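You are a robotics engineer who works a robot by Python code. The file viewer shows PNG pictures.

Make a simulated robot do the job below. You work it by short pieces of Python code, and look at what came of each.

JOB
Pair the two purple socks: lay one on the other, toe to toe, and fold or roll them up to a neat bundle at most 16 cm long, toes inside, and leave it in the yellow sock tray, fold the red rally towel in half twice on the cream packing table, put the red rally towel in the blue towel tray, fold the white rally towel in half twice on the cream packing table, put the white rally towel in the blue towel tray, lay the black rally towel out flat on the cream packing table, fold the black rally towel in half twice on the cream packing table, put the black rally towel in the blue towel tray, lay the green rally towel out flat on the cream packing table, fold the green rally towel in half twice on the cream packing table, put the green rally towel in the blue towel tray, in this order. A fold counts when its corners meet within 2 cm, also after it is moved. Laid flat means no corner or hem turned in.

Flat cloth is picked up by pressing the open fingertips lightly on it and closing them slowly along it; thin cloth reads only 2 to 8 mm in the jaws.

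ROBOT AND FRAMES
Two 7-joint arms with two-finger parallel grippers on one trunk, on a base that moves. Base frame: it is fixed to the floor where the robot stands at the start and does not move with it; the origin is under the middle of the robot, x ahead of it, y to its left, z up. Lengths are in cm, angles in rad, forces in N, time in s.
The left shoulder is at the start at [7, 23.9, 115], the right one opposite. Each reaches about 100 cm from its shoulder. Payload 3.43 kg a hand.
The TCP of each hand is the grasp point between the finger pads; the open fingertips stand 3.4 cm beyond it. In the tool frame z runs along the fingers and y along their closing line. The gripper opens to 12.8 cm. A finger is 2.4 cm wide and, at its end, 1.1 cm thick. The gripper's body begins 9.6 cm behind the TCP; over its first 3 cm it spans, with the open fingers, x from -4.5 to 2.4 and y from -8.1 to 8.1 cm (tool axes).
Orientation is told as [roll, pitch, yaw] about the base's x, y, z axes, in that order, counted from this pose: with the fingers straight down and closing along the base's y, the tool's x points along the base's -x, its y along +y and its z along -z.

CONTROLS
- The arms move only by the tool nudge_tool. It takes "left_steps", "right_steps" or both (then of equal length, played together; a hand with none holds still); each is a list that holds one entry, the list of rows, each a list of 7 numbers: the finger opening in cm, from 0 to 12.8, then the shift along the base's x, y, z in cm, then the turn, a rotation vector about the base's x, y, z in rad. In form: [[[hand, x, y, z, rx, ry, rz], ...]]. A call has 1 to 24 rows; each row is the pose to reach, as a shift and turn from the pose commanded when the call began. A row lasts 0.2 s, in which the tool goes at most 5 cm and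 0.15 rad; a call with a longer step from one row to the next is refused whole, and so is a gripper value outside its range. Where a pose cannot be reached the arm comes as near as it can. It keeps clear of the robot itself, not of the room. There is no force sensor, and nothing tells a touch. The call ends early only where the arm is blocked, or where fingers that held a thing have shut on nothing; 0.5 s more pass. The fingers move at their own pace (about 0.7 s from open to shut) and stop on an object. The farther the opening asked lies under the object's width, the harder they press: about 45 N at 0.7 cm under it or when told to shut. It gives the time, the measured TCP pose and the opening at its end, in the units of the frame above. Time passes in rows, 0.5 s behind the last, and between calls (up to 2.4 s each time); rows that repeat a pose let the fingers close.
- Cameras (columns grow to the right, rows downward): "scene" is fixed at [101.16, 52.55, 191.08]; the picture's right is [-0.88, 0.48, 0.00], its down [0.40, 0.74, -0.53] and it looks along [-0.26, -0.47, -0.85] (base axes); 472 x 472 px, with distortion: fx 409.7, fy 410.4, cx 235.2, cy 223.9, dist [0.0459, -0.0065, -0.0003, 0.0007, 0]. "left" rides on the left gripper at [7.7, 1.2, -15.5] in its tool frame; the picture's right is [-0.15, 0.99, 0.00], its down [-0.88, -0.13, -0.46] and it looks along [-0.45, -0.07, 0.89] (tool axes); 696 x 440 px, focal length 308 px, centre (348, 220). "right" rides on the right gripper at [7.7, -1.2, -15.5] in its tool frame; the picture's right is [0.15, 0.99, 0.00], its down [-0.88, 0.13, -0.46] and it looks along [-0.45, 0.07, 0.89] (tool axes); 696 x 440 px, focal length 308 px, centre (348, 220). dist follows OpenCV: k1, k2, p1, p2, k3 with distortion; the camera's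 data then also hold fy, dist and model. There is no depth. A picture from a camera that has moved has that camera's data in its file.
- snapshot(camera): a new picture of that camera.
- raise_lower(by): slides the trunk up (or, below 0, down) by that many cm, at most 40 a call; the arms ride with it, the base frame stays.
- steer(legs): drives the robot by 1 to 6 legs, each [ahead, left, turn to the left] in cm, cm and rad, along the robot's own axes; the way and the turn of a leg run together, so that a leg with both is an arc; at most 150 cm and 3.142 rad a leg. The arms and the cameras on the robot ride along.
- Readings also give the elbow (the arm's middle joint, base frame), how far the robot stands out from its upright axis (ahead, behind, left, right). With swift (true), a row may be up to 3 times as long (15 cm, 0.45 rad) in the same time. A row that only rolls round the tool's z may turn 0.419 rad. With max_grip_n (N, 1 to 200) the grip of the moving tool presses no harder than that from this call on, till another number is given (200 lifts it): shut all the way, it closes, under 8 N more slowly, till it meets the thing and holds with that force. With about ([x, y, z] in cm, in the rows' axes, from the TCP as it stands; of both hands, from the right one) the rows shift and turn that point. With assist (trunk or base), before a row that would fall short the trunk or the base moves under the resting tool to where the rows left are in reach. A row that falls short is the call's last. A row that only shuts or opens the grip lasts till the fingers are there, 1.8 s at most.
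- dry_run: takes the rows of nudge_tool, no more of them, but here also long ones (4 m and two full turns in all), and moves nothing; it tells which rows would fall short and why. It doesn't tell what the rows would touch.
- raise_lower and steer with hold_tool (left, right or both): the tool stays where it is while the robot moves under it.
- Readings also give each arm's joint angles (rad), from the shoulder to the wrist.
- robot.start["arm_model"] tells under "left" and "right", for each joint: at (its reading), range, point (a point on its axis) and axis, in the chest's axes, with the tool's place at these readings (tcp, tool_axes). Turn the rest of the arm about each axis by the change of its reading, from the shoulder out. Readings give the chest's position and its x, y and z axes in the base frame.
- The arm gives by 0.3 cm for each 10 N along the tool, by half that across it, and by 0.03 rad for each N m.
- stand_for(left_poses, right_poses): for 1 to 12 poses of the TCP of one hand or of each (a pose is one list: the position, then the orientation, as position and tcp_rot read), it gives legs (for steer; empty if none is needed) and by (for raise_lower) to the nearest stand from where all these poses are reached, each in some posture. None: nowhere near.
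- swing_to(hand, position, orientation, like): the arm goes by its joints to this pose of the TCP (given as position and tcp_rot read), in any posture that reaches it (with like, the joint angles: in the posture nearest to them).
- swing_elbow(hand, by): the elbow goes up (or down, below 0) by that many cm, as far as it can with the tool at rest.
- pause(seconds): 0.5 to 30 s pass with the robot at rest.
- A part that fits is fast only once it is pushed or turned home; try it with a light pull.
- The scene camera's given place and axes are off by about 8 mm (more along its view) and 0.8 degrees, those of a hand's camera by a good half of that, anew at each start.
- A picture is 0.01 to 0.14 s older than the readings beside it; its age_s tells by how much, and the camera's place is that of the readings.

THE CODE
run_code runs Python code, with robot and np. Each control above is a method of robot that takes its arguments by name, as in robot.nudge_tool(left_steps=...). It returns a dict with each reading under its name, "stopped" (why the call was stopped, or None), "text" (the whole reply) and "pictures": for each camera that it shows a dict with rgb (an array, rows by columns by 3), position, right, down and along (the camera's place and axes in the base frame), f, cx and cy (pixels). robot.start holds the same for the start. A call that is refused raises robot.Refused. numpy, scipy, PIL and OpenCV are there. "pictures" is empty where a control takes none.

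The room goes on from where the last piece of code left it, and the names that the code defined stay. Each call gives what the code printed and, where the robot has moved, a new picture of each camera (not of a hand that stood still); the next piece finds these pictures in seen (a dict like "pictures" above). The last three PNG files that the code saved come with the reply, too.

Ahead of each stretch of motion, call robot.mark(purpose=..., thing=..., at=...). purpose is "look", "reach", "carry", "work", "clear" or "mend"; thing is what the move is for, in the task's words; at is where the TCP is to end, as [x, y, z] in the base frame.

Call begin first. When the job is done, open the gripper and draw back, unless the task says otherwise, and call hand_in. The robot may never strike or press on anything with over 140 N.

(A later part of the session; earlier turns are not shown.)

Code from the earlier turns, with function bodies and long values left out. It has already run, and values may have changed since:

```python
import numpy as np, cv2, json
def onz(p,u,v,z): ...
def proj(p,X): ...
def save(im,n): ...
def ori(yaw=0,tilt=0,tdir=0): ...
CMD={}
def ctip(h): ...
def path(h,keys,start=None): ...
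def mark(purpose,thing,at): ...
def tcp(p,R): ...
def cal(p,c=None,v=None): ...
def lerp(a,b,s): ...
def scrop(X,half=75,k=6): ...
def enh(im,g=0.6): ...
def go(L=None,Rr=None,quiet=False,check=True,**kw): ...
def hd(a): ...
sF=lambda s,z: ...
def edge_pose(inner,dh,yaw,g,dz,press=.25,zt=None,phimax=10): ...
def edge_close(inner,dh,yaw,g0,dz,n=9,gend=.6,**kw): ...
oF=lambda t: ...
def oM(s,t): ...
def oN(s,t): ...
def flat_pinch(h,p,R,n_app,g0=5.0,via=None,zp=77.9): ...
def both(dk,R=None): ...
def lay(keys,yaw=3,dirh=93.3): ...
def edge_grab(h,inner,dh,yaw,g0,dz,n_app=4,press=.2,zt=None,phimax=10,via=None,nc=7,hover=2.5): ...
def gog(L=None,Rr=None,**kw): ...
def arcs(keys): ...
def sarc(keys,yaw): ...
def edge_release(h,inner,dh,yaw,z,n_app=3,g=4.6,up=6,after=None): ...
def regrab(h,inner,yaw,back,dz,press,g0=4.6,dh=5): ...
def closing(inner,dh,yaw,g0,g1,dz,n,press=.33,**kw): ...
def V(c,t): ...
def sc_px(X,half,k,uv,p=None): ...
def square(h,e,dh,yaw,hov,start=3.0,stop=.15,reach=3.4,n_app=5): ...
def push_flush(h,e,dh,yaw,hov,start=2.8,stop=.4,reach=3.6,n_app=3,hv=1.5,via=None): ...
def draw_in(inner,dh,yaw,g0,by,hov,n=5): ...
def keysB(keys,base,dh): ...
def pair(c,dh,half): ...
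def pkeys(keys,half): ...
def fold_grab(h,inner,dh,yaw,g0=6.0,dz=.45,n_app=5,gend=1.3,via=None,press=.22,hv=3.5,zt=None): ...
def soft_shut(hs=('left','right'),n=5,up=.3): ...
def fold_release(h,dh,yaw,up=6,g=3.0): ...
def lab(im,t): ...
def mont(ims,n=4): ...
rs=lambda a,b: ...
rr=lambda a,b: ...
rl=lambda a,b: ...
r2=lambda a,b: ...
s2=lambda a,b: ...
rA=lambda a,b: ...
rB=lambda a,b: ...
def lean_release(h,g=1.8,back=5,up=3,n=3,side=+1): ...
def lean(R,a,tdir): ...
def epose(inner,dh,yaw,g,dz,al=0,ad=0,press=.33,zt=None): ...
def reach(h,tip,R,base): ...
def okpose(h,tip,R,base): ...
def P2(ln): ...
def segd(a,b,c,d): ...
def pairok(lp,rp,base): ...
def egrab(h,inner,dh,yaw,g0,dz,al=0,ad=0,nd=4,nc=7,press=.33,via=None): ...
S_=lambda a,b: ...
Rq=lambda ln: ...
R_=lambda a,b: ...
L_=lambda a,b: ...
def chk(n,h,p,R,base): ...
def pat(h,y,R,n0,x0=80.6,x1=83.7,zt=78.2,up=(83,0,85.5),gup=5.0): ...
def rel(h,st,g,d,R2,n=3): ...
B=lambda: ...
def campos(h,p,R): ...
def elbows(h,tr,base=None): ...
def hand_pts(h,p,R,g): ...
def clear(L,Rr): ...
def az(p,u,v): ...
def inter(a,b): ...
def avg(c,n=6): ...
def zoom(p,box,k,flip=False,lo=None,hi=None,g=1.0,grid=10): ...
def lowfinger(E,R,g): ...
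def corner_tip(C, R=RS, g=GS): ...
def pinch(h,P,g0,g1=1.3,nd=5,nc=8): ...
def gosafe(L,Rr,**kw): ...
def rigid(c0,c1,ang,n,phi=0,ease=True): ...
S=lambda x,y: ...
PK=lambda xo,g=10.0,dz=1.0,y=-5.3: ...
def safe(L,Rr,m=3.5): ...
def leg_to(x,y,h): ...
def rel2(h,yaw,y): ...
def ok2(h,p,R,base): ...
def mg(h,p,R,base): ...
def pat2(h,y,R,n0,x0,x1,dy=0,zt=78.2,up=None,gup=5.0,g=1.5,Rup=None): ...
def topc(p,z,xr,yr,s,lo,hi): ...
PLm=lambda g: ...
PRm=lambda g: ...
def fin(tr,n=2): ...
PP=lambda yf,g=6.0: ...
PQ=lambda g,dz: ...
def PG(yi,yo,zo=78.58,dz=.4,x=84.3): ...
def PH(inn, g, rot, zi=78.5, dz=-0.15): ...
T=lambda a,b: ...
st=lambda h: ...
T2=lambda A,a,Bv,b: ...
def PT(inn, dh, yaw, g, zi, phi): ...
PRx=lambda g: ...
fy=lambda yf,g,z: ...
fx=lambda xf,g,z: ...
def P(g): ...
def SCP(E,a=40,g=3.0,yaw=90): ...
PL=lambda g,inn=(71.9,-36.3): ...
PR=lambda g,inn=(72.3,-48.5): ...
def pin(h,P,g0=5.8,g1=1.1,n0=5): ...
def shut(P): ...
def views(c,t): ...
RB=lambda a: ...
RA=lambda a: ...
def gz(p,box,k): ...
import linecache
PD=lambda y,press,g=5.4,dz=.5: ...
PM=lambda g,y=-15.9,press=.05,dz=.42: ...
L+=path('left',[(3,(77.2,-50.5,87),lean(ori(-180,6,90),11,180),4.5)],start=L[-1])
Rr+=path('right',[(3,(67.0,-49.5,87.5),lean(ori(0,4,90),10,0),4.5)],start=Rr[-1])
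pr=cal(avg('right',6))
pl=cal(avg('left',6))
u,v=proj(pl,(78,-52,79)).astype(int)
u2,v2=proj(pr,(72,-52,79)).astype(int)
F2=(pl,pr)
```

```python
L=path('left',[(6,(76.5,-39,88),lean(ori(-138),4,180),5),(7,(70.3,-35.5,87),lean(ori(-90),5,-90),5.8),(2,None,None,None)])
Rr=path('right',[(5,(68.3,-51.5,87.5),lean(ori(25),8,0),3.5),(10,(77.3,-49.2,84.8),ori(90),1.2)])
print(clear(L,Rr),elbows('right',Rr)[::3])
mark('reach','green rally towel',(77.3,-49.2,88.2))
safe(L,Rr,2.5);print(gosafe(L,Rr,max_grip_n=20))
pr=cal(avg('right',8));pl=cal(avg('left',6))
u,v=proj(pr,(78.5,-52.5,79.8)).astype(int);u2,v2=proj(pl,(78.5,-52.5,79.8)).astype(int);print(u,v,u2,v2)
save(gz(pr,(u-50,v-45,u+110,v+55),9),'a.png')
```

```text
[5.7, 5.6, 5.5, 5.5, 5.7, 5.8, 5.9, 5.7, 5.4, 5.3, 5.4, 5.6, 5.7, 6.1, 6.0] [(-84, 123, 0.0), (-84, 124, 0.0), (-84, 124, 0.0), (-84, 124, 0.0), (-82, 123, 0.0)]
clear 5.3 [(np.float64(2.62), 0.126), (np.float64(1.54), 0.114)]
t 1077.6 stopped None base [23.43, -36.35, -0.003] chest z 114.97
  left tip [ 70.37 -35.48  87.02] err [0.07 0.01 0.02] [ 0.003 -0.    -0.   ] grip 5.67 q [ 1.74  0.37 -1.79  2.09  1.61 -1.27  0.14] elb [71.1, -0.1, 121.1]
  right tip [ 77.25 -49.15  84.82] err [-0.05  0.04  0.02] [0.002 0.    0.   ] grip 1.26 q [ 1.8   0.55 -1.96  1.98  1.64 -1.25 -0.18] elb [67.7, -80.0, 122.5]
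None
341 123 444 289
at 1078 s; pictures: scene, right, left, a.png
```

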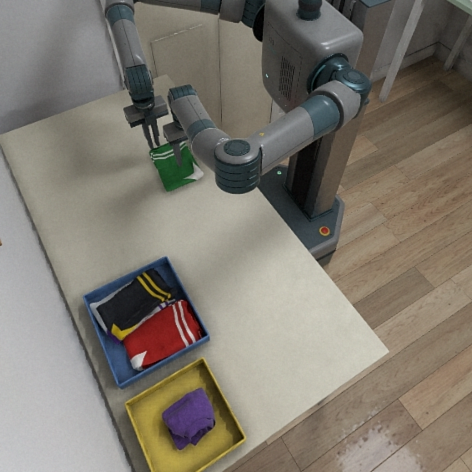

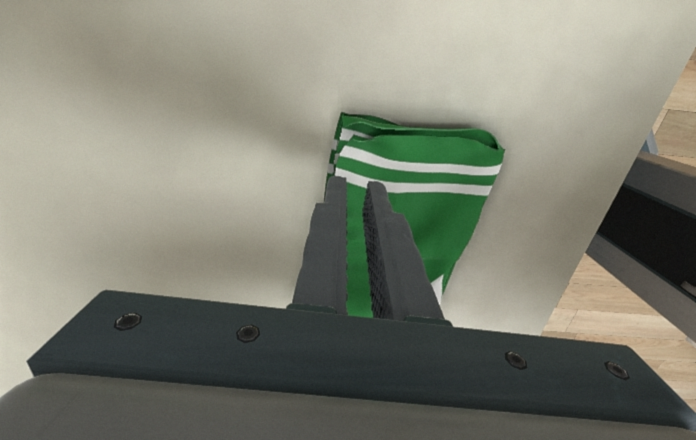

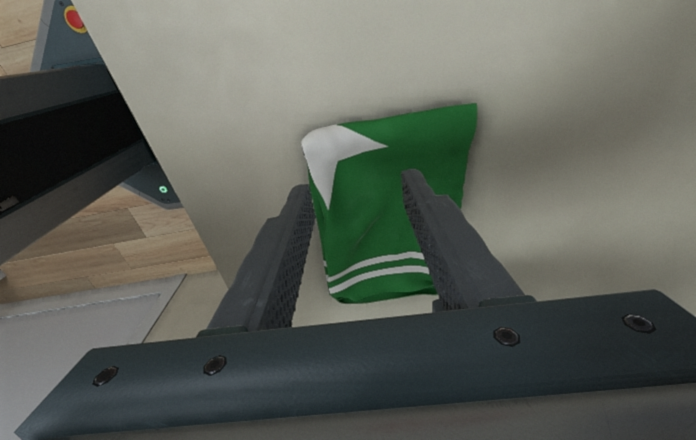

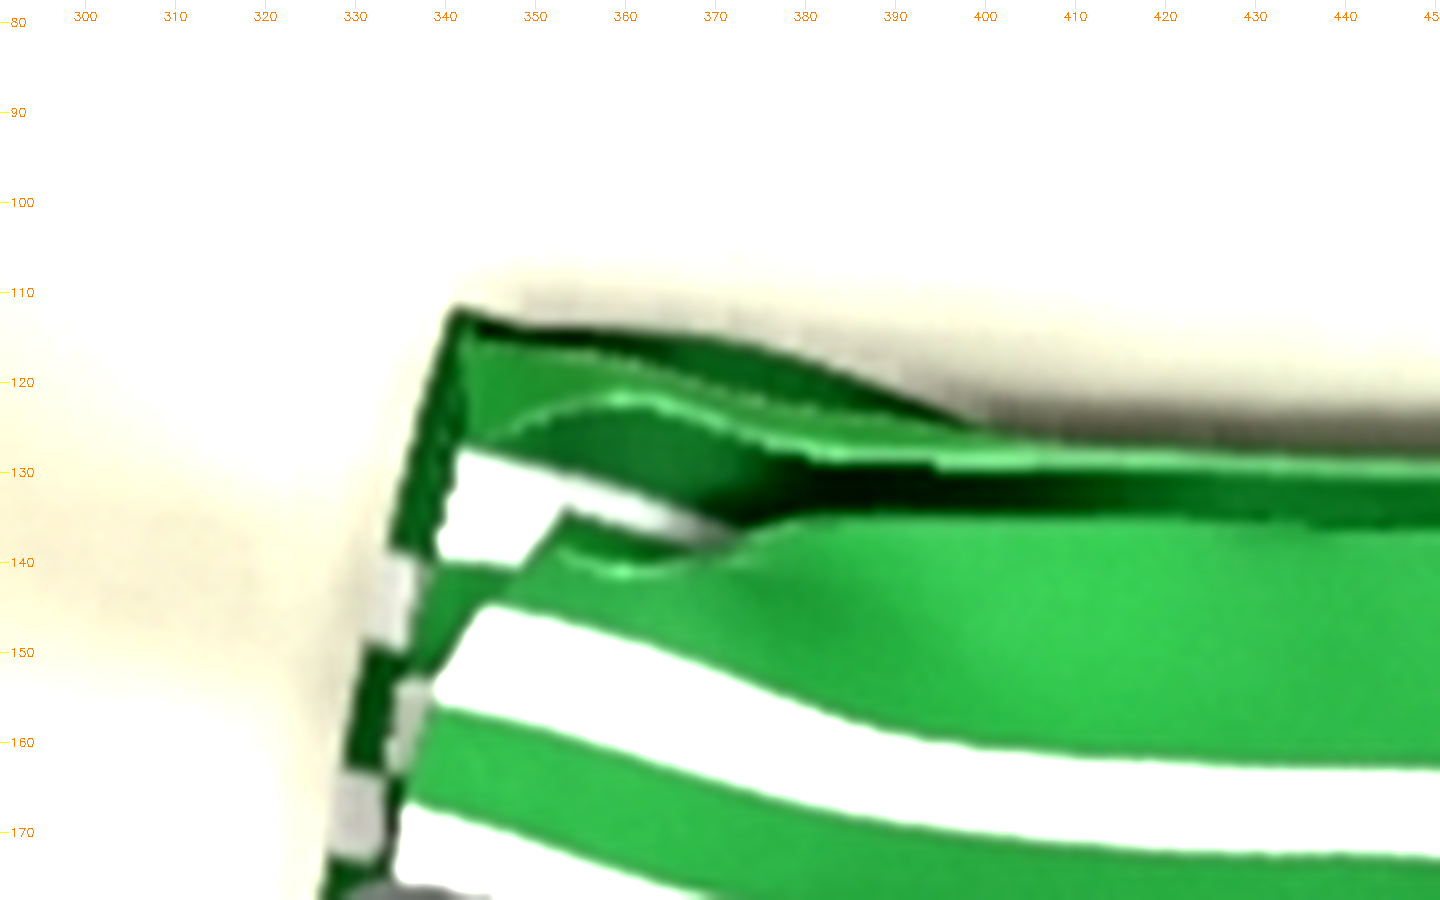

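```python
print('c1',T2(F2[0],(392,114.5),pr,(341,111.5)))
for r_ in ((353,138),(353.5,134)):
    for l_ in ((373,135.5),(375.5,135)): print('t4',r_,l_,T2(F2[0],l_,pr,r_))
print('t3',T2(F2[0],(382,125),pr,(344,126)),T2(F2[0],(382,125),pr,(342.5,126)))
print('b3',T2(F2[0],(390,121),pr,(342,115.5)))
print('s4 first',T2(F2[0],(364,129.5),pr,(344,144.5)),T2(F2[0],(353,128),pr,(338.5,155)))
print('s3 first',T2(F2[0],(379,122),pr,(341.5,127.5)),T2(F2[0],(367,122),pr,(339,139.5)))
for px in ((360,141),(360,122),(400,134.5),(400,128)): print(px,[onz(pr,*px,z).round(1) for z in (80,81,82)])
save(np.hstack([gz(F2[0],(345,105,405,185),12),gz(pr,(325,100,385,180),12)]),'a.png')
```

```text
c1 (array([ 78.71, -53.24,  77.7 ]), 0.21)
t4 (353, 138) (373, 135.5) (array([ 77.49, -51.51,  78.68]), 0.21)
t4 (353, 138) (375.5, 135) (array([ 77.54, -51.64,  78.88]), 0.31)
t4 (353.5, 134) (373, 135.5) (array([ 77.42, -51.62,  78.36]), 0.06)
t4 (353.5, 134) (375.5, 135) (array([ 77.47, -51.76,  78.54]), 0.17)
t3 (array([ 78.33, -52.35,  78.76]), 0.21) (array([ 78.45, -52.37,  79.04]), 0.2)
b3 (array([ 78.58, -53.06,  78.7 ]), 0.17)
s4 first (array([ 78.11, -50.85,  78.64]), 0.18) (array([ 78.44, -49.98,  78.84]), 0.17)
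s3 first (array([ 78.5 , -52.13,  78.44]), 0.2) (array([ 78.58, -51.13,  78.29]), 0.2)
(360, 141) [array([ 76.9, -51.4,  80. ]), array([ 77. , -51.7,  81. ]), array([ 77.1, -51.9,  82. ])]
(360, 122) [array([ 77.1, -52.8,  80. ]), array([ 77.2, -53. ,  81. ]), array([ 77.3, -53.2,  82. ])]
(400, 134.5) [array([ 74. , -52.4,  80. ]), array([ 74.2, -52.5,  81. ]), array([ 74.4, -52.7,  82. ])]
(400, 128) [array([ 74.1, -52.8,  80. ]), array([ 74.3, -53. ,  81. ]), array([ 74.5, -53.2,  82. ])]
at 1078 s; pictures: a.png
```

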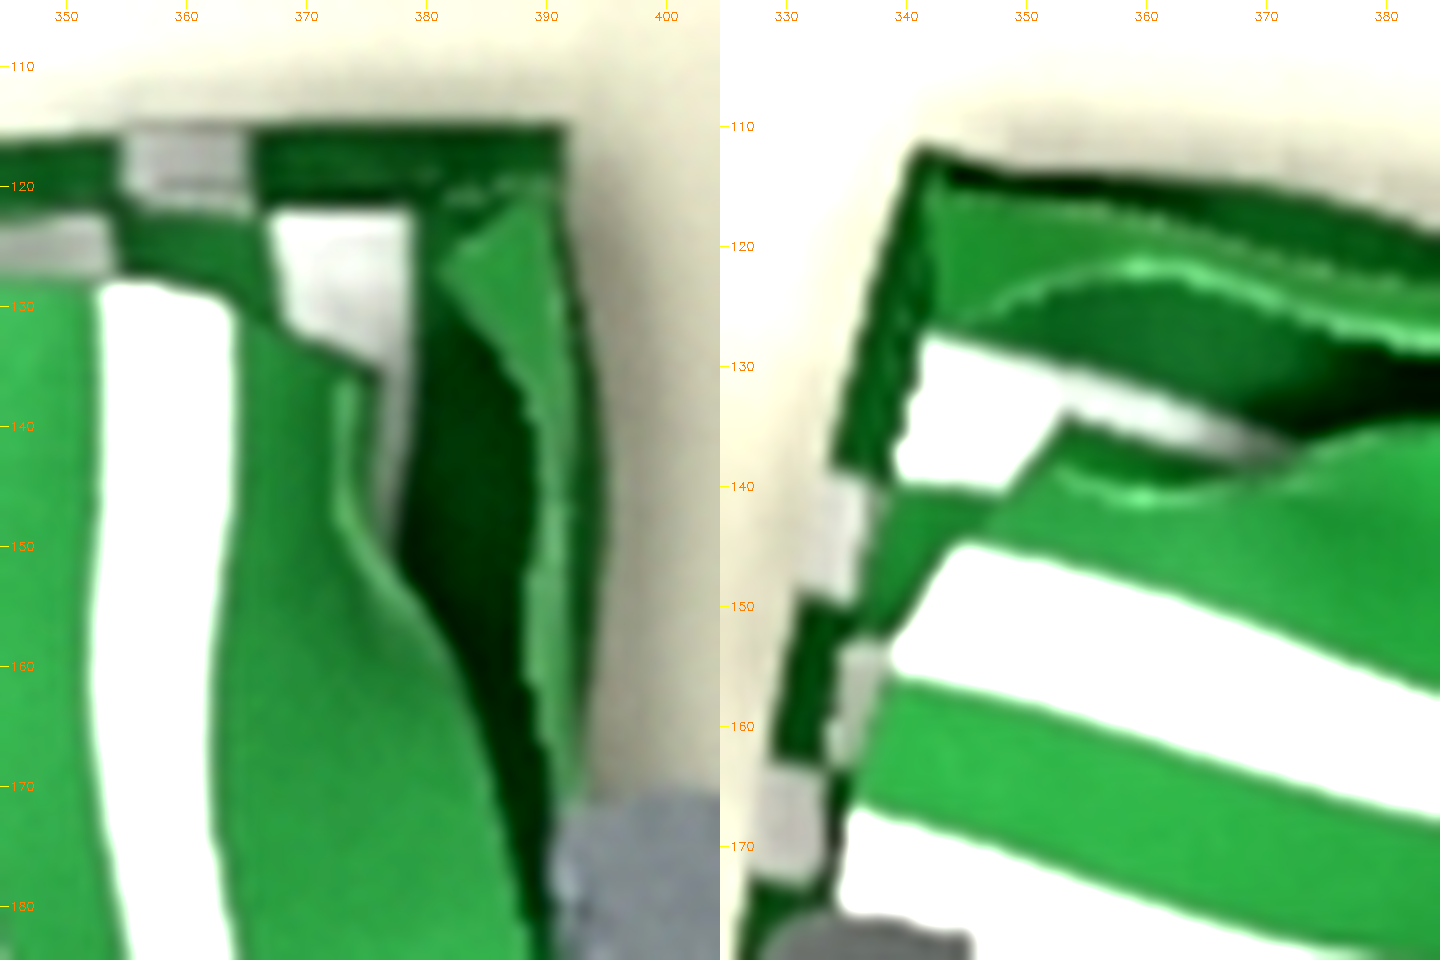

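```python
mark('work','green rally towel',(77.9,-52.5,82.1))
R0=ori(90)
Rr=path('right',[(3,(77.0,-48.2,81.2),R0,0.6),(2,(77.1,-48.6,79.3),None,None),(6,(77.8,-52.3,78.95),None,None),(2,(77.85,-52.6,78.5),None,None),(1,None,None,None),(3,(77.6,-52.6,82.5),None,1.5),(4,(74.5,-49.8,85.5),lean(R0,5,90),5.8)])
safe(None,Rr,3);print(gosafe(None,Rr,max_grip_n=20))
pr=cal(avg('right',10));pl=cal(avg('left',6));s=cal(avg('scene',8))
u,v=proj(pr,(78.5,-52.5,79.3)).astype(int);print(u,v)
save(gz(pr,(u-40,v-35,u+110,v+55),9),'a.png')
save(np.hstack([topc(pl,79.2,(62,84),(-57,-28),28,20,200),topc(pr,79.2,(62,84),(-57,-28),28,20,220)]),'b.png')
```

```text
clear 5.1 [(np.float64(1.71), 0.022)]
t 1082.2 stopped None base [23.43, -36.35, -0.003] chest z 115.04
  left tip [ 70.38 -35.48  87.  ] err [0.08 0.01 0.  ] [ 0.003 -0.    -0.   ] grip 5.67 q [ 1.74  0.37 -1.79  2.09  1.61 -1.27  0.14] elb [71.1, -0.1, 121.1]
  right tip [ 74.45 -49.8   85.51] err [-0.05 -0.    0.01] [-0. -0.  0.] grip 5.79 q [ 1.81  0.64 -1.95  2.1   1.63 -1.19 -0.16] elb [65.7, -83.4, 122.4]
None
305 117
at 1082 s; pictures: scene, right, a.png, b.png
```

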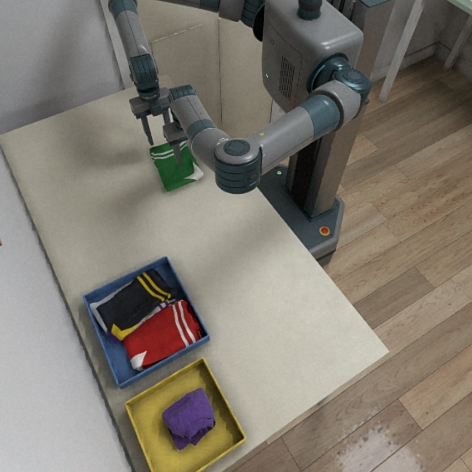

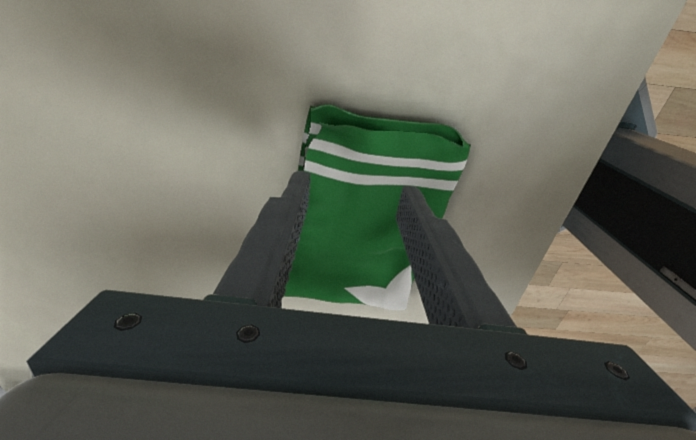

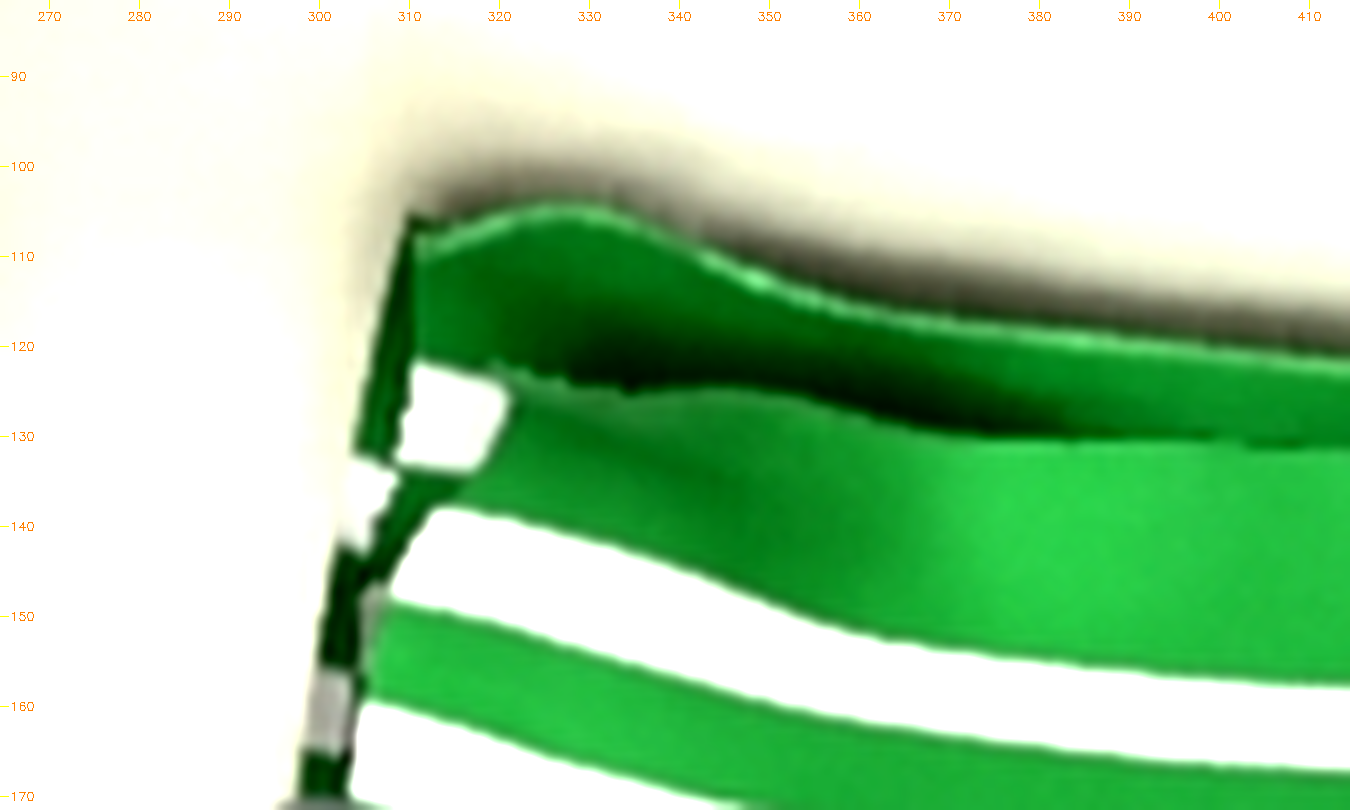

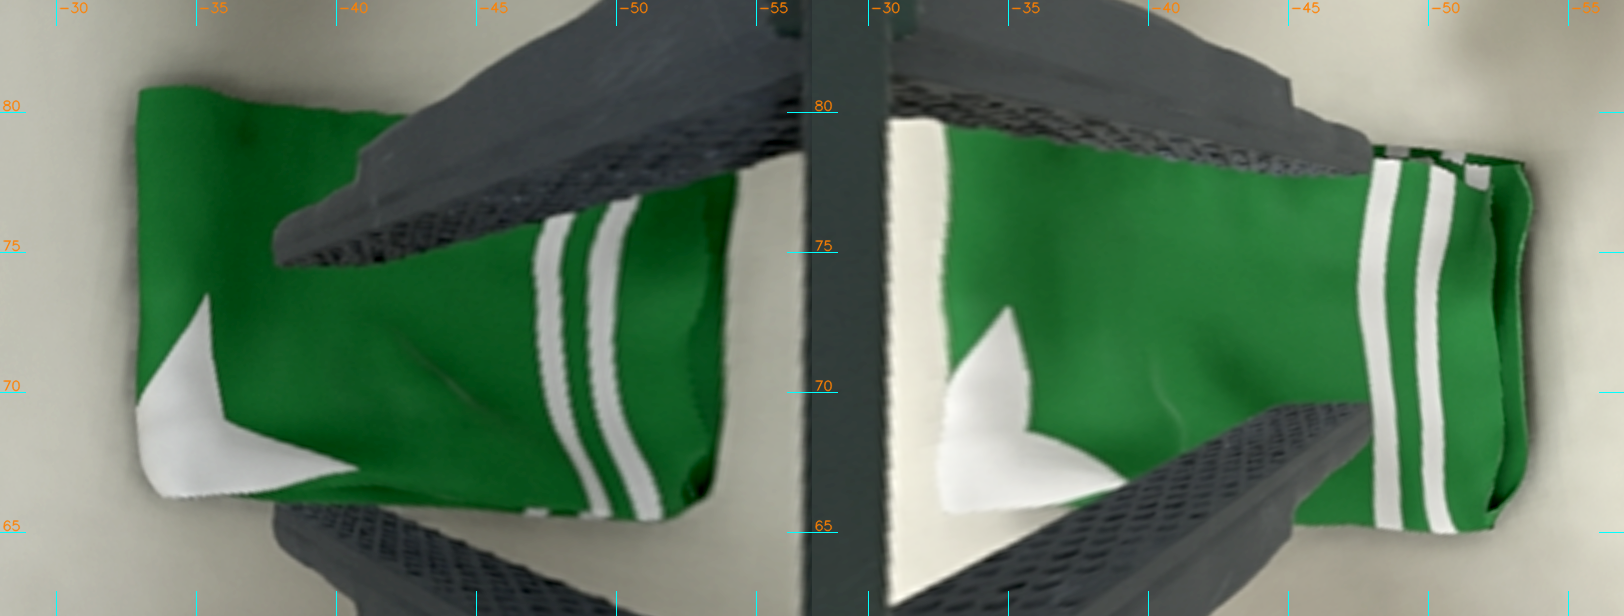

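```python
mark('look','green rally towel',tcp(ctip('left'),CMD['left'][1]))
go(path('left',[(3,None,None,2.0)]),None,quiet=True)
pl=cal(avg('left',10))
u2,v2=proj(pl,(78.5,-52.5,79.8)).astype(int);print(u2,v2)
save(gz(pl,(u2-50,v2-30,u2+25,v2+25),18),'a.png')
```

```text
444 289
at 1084 s; pictures: scene, left, a.png
```

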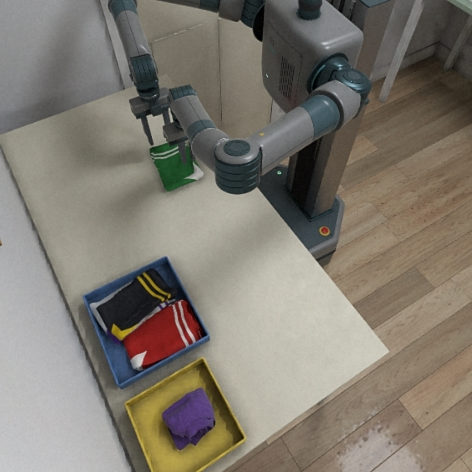

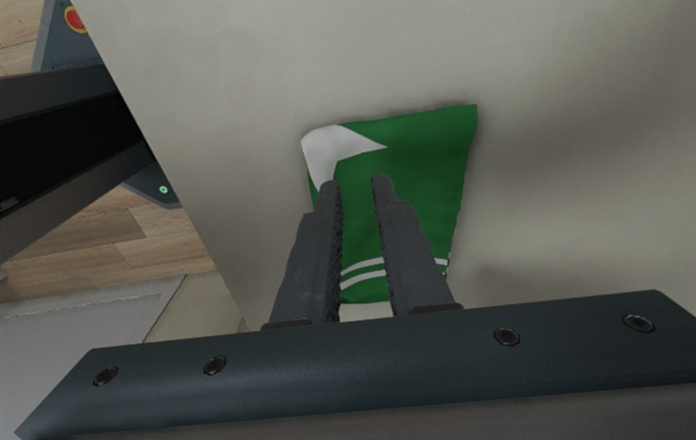

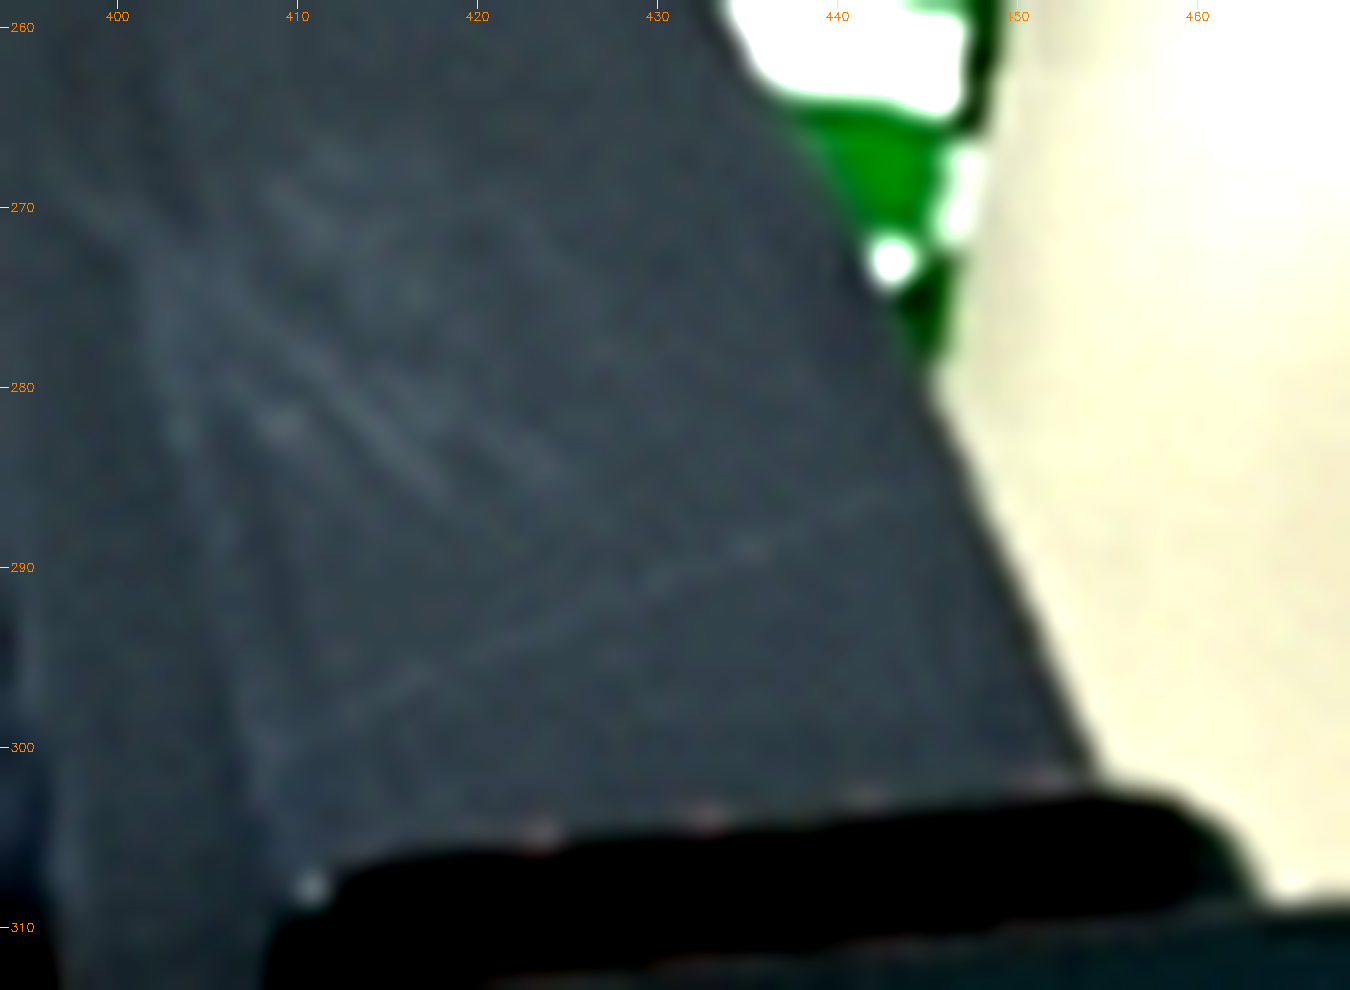

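```python
go(path('left',[(4,None,None,8.0)]),None,quiet=True)
pl=cal(avg('left',10))
save(gz(pl,(u2-50,v2-30,u2+25,v2+25),18),'a.png')
```

```text
at 1086 s; pictures: scene, left, a.png
```

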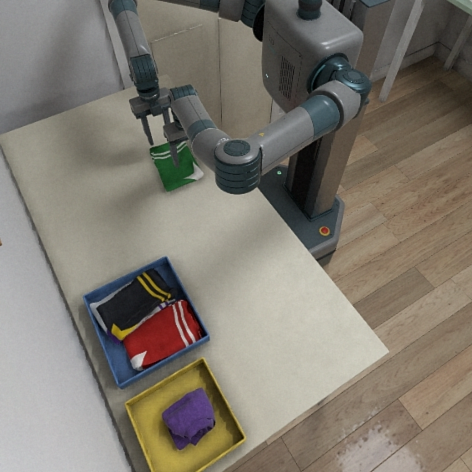

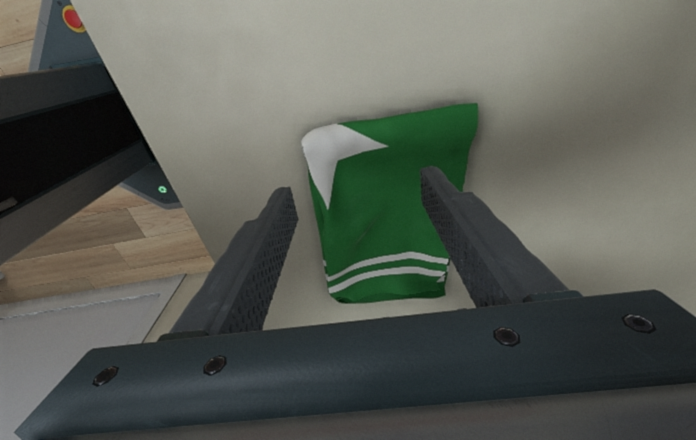

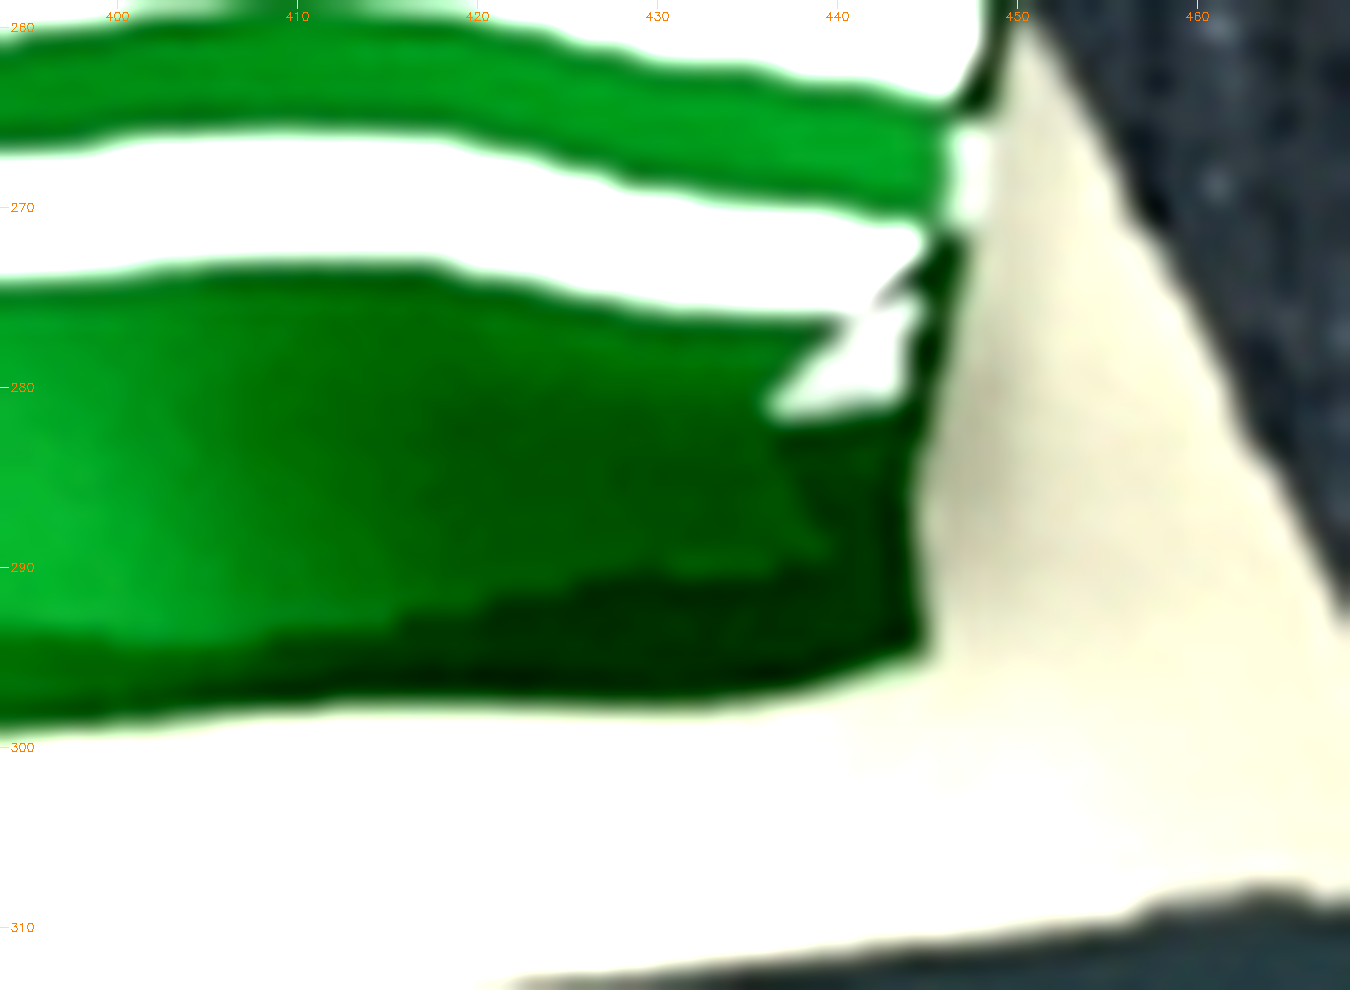

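```python
print('c3',T((445,295),(311,108.5)))
print('c4',T((439.5,289.5),(319,121.5)))
print('c4 bend',T((436.3,282),(321.5,126.5)))
print('s3 outer',T((443.5,281),(310.5,121.5)))
print('s4 outer',T((440.5,276),(313,137.5)),'s4 inner',T((445,271),(308,148)))
print('s1 outer',T((448,271.5),(304,132)),'s1 inner',T((448.7,265.3),(302,142.5)))
print('c1',onz(pr,310,105.5,78.2).round(2),onz(pr,310,105.5,78.4).round(2))
print('hem3',T((432,298),(328,104.5)))
```

```text
c3 (array([ 78.24, -53.35,  79.94]), 0.2)
c4 (array([ 77.6 , -52.47,  79.87]), 0.23)
c4 bend (array([ 77.42, -51.93,  79.21]), 0.23)
s3 outer (array([ 78.31, -52.13,  78.98]), 0.21)
s4 outer (array([ 77.93, -51.  ,  79.3 ]), 0.16) s4 inner (array([ 78.29, -50.14,  79.52]), 0.21)
s1 outer (array([ 78.84, -51.1 ,  78.63]), 0.26) s1 inner (array([ 78.93, -50.2 ,  78.62]), 0.23)
c1 [ 78.31 -53.2   78.2 ] [ 78.29 -53.24  78.4 ]
hem3 (array([ 76.93, -53.8 ,  79.75]), 0.1)
at 1086 s; pictures: none, as the robot has not moved
```

```python
PU=lambda x,dz=0:(lambda p,R,g:(p+[0,0,dz],R,g))(*PT((x,-52.4),0,90,7.0,77.92,11))
a=PU(80.0,3.0);b=PU(80.0);c=PU(77.5)
mark('work','green rally towel',tcp(*c[:2]))
Rr=path('right',[(5,*a),(3,*b),(6,*c)])
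safe(None,Rr,2.5);print(gosafe(None,Rr,max_grip_n=20))
pr=cal(avg('right',10));pl=cal(avg('left',6))
u,v=proj(pr,(77.5,-52.5,79)).astype(int);print(u,v)
save(gz(pr,(u-45,v-45,u+85,v+55),9),'a.png')
```

```text
clear 8.5 [(np.float64(1.25), 0.042)]
t 1089.1 stopped None base [23.44, -36.35, -0.003] chest z 115.06
  left tip [ 70.38 -35.5   86.99] err [ 0.07  0.   -0.01] [ 0.    -0.003 -0.002] grip 7.95 q [ 1.74  0.37 -1.8   2.1   1.61 -1.26  0.14] elb [71.1, -0.1, 121.3]
  right tip [ 74.12 -52.34  78.85] err [0.09 0.06 0.05] [ 0.    -0.009  0.002] grip 7.11 q [ 1.7   0.58 -2.01  1.92  1.73 -1.24 -0.33] elb [67.4, -81.6, 118.4]
None
299 187
at 1089 s; pictures: scene, right, a.png
```

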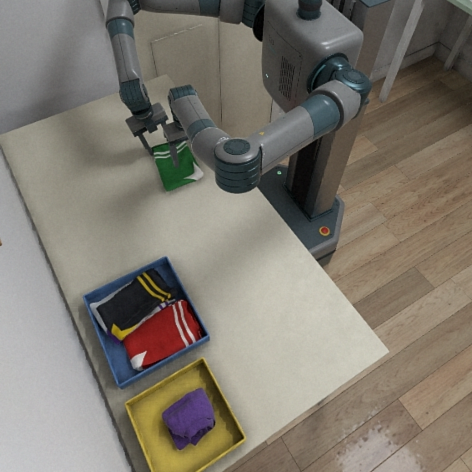

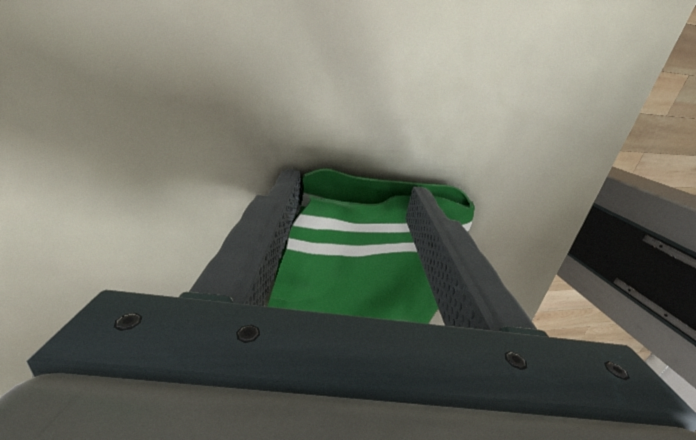

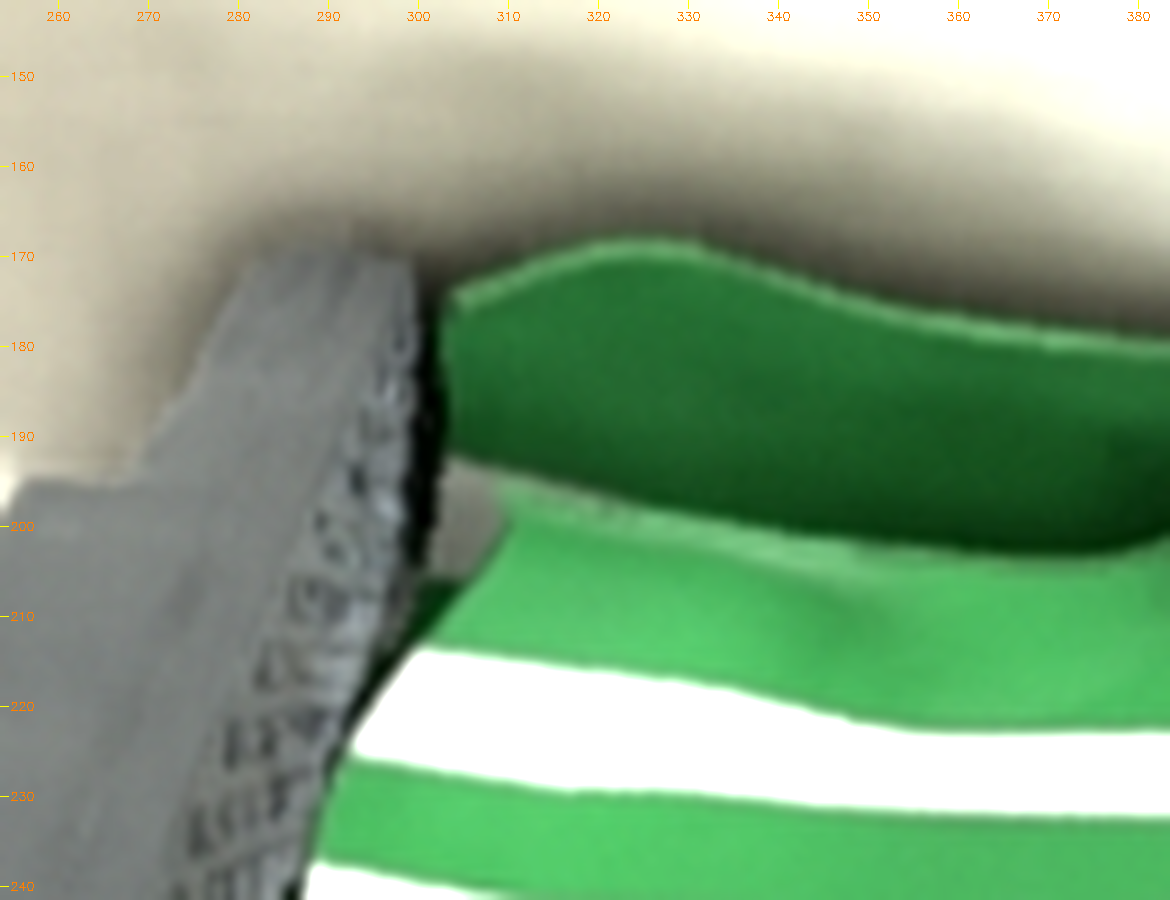

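```python
d=PU(78.4,.3)
mark('clear','green rally towel',(73,-49.8,88.9))
Rr=path('right',[(2,*d),(3,d[0]+[.2,0,3.6],None,None),(4,(73.5,-49.8,85.5),lean(ori(90),5,90),5.8)])
safe(None,Rr,2.5);print(gosafe(None,Rr,max_grip_n=20))
pr=cal(avg('right',10));pl=cal(avg('left',10));s=cal(avg('scene',6))
u,v=proj(pr,(78,-52.5,79.3)).astype(int);print(u,v)
save(gz(pr,(u-30,v-30,u+70,v+50),13),'a.png')
save(gz(pl,(u2-50,v2-30,u2+25,v2+25),18),'b.png')
save(np.hstack([topc(pl,79.2,(62,84),(-57,-28),28,20,200),topc(pr,79.2,(62,84),(-57,-28),28,20,220)]),'c.png')
```

```text
clear 7.8 [(np.float64(1.48), 0.053)]
t 1091.4 stopped None base [23.44, -36.35, -0.003] chest z 115.03
  left tip [ 70.37 -35.49  87.  ] err [0.06 0.01 0.  ] [ 0.    -0.003 -0.002] grip 7.95 q [ 1.74  0.37 -1.8   2.1   1.61 -1.26  0.14] elb [71.1, -0.1, 121.3]
  right tip [ 73.44 -49.76  85.52] err [-0.06  0.02  0.02] [0.006 0.    0.002] grip 5.79 q [ 1.81  0.65 -1.95  2.13  1.62 -1.18 -0.14] elb [65.5, -83.7, 122.5]
None
298 115
at 1091 s; pictures: scene, right, a.png, b.png, c.png
```

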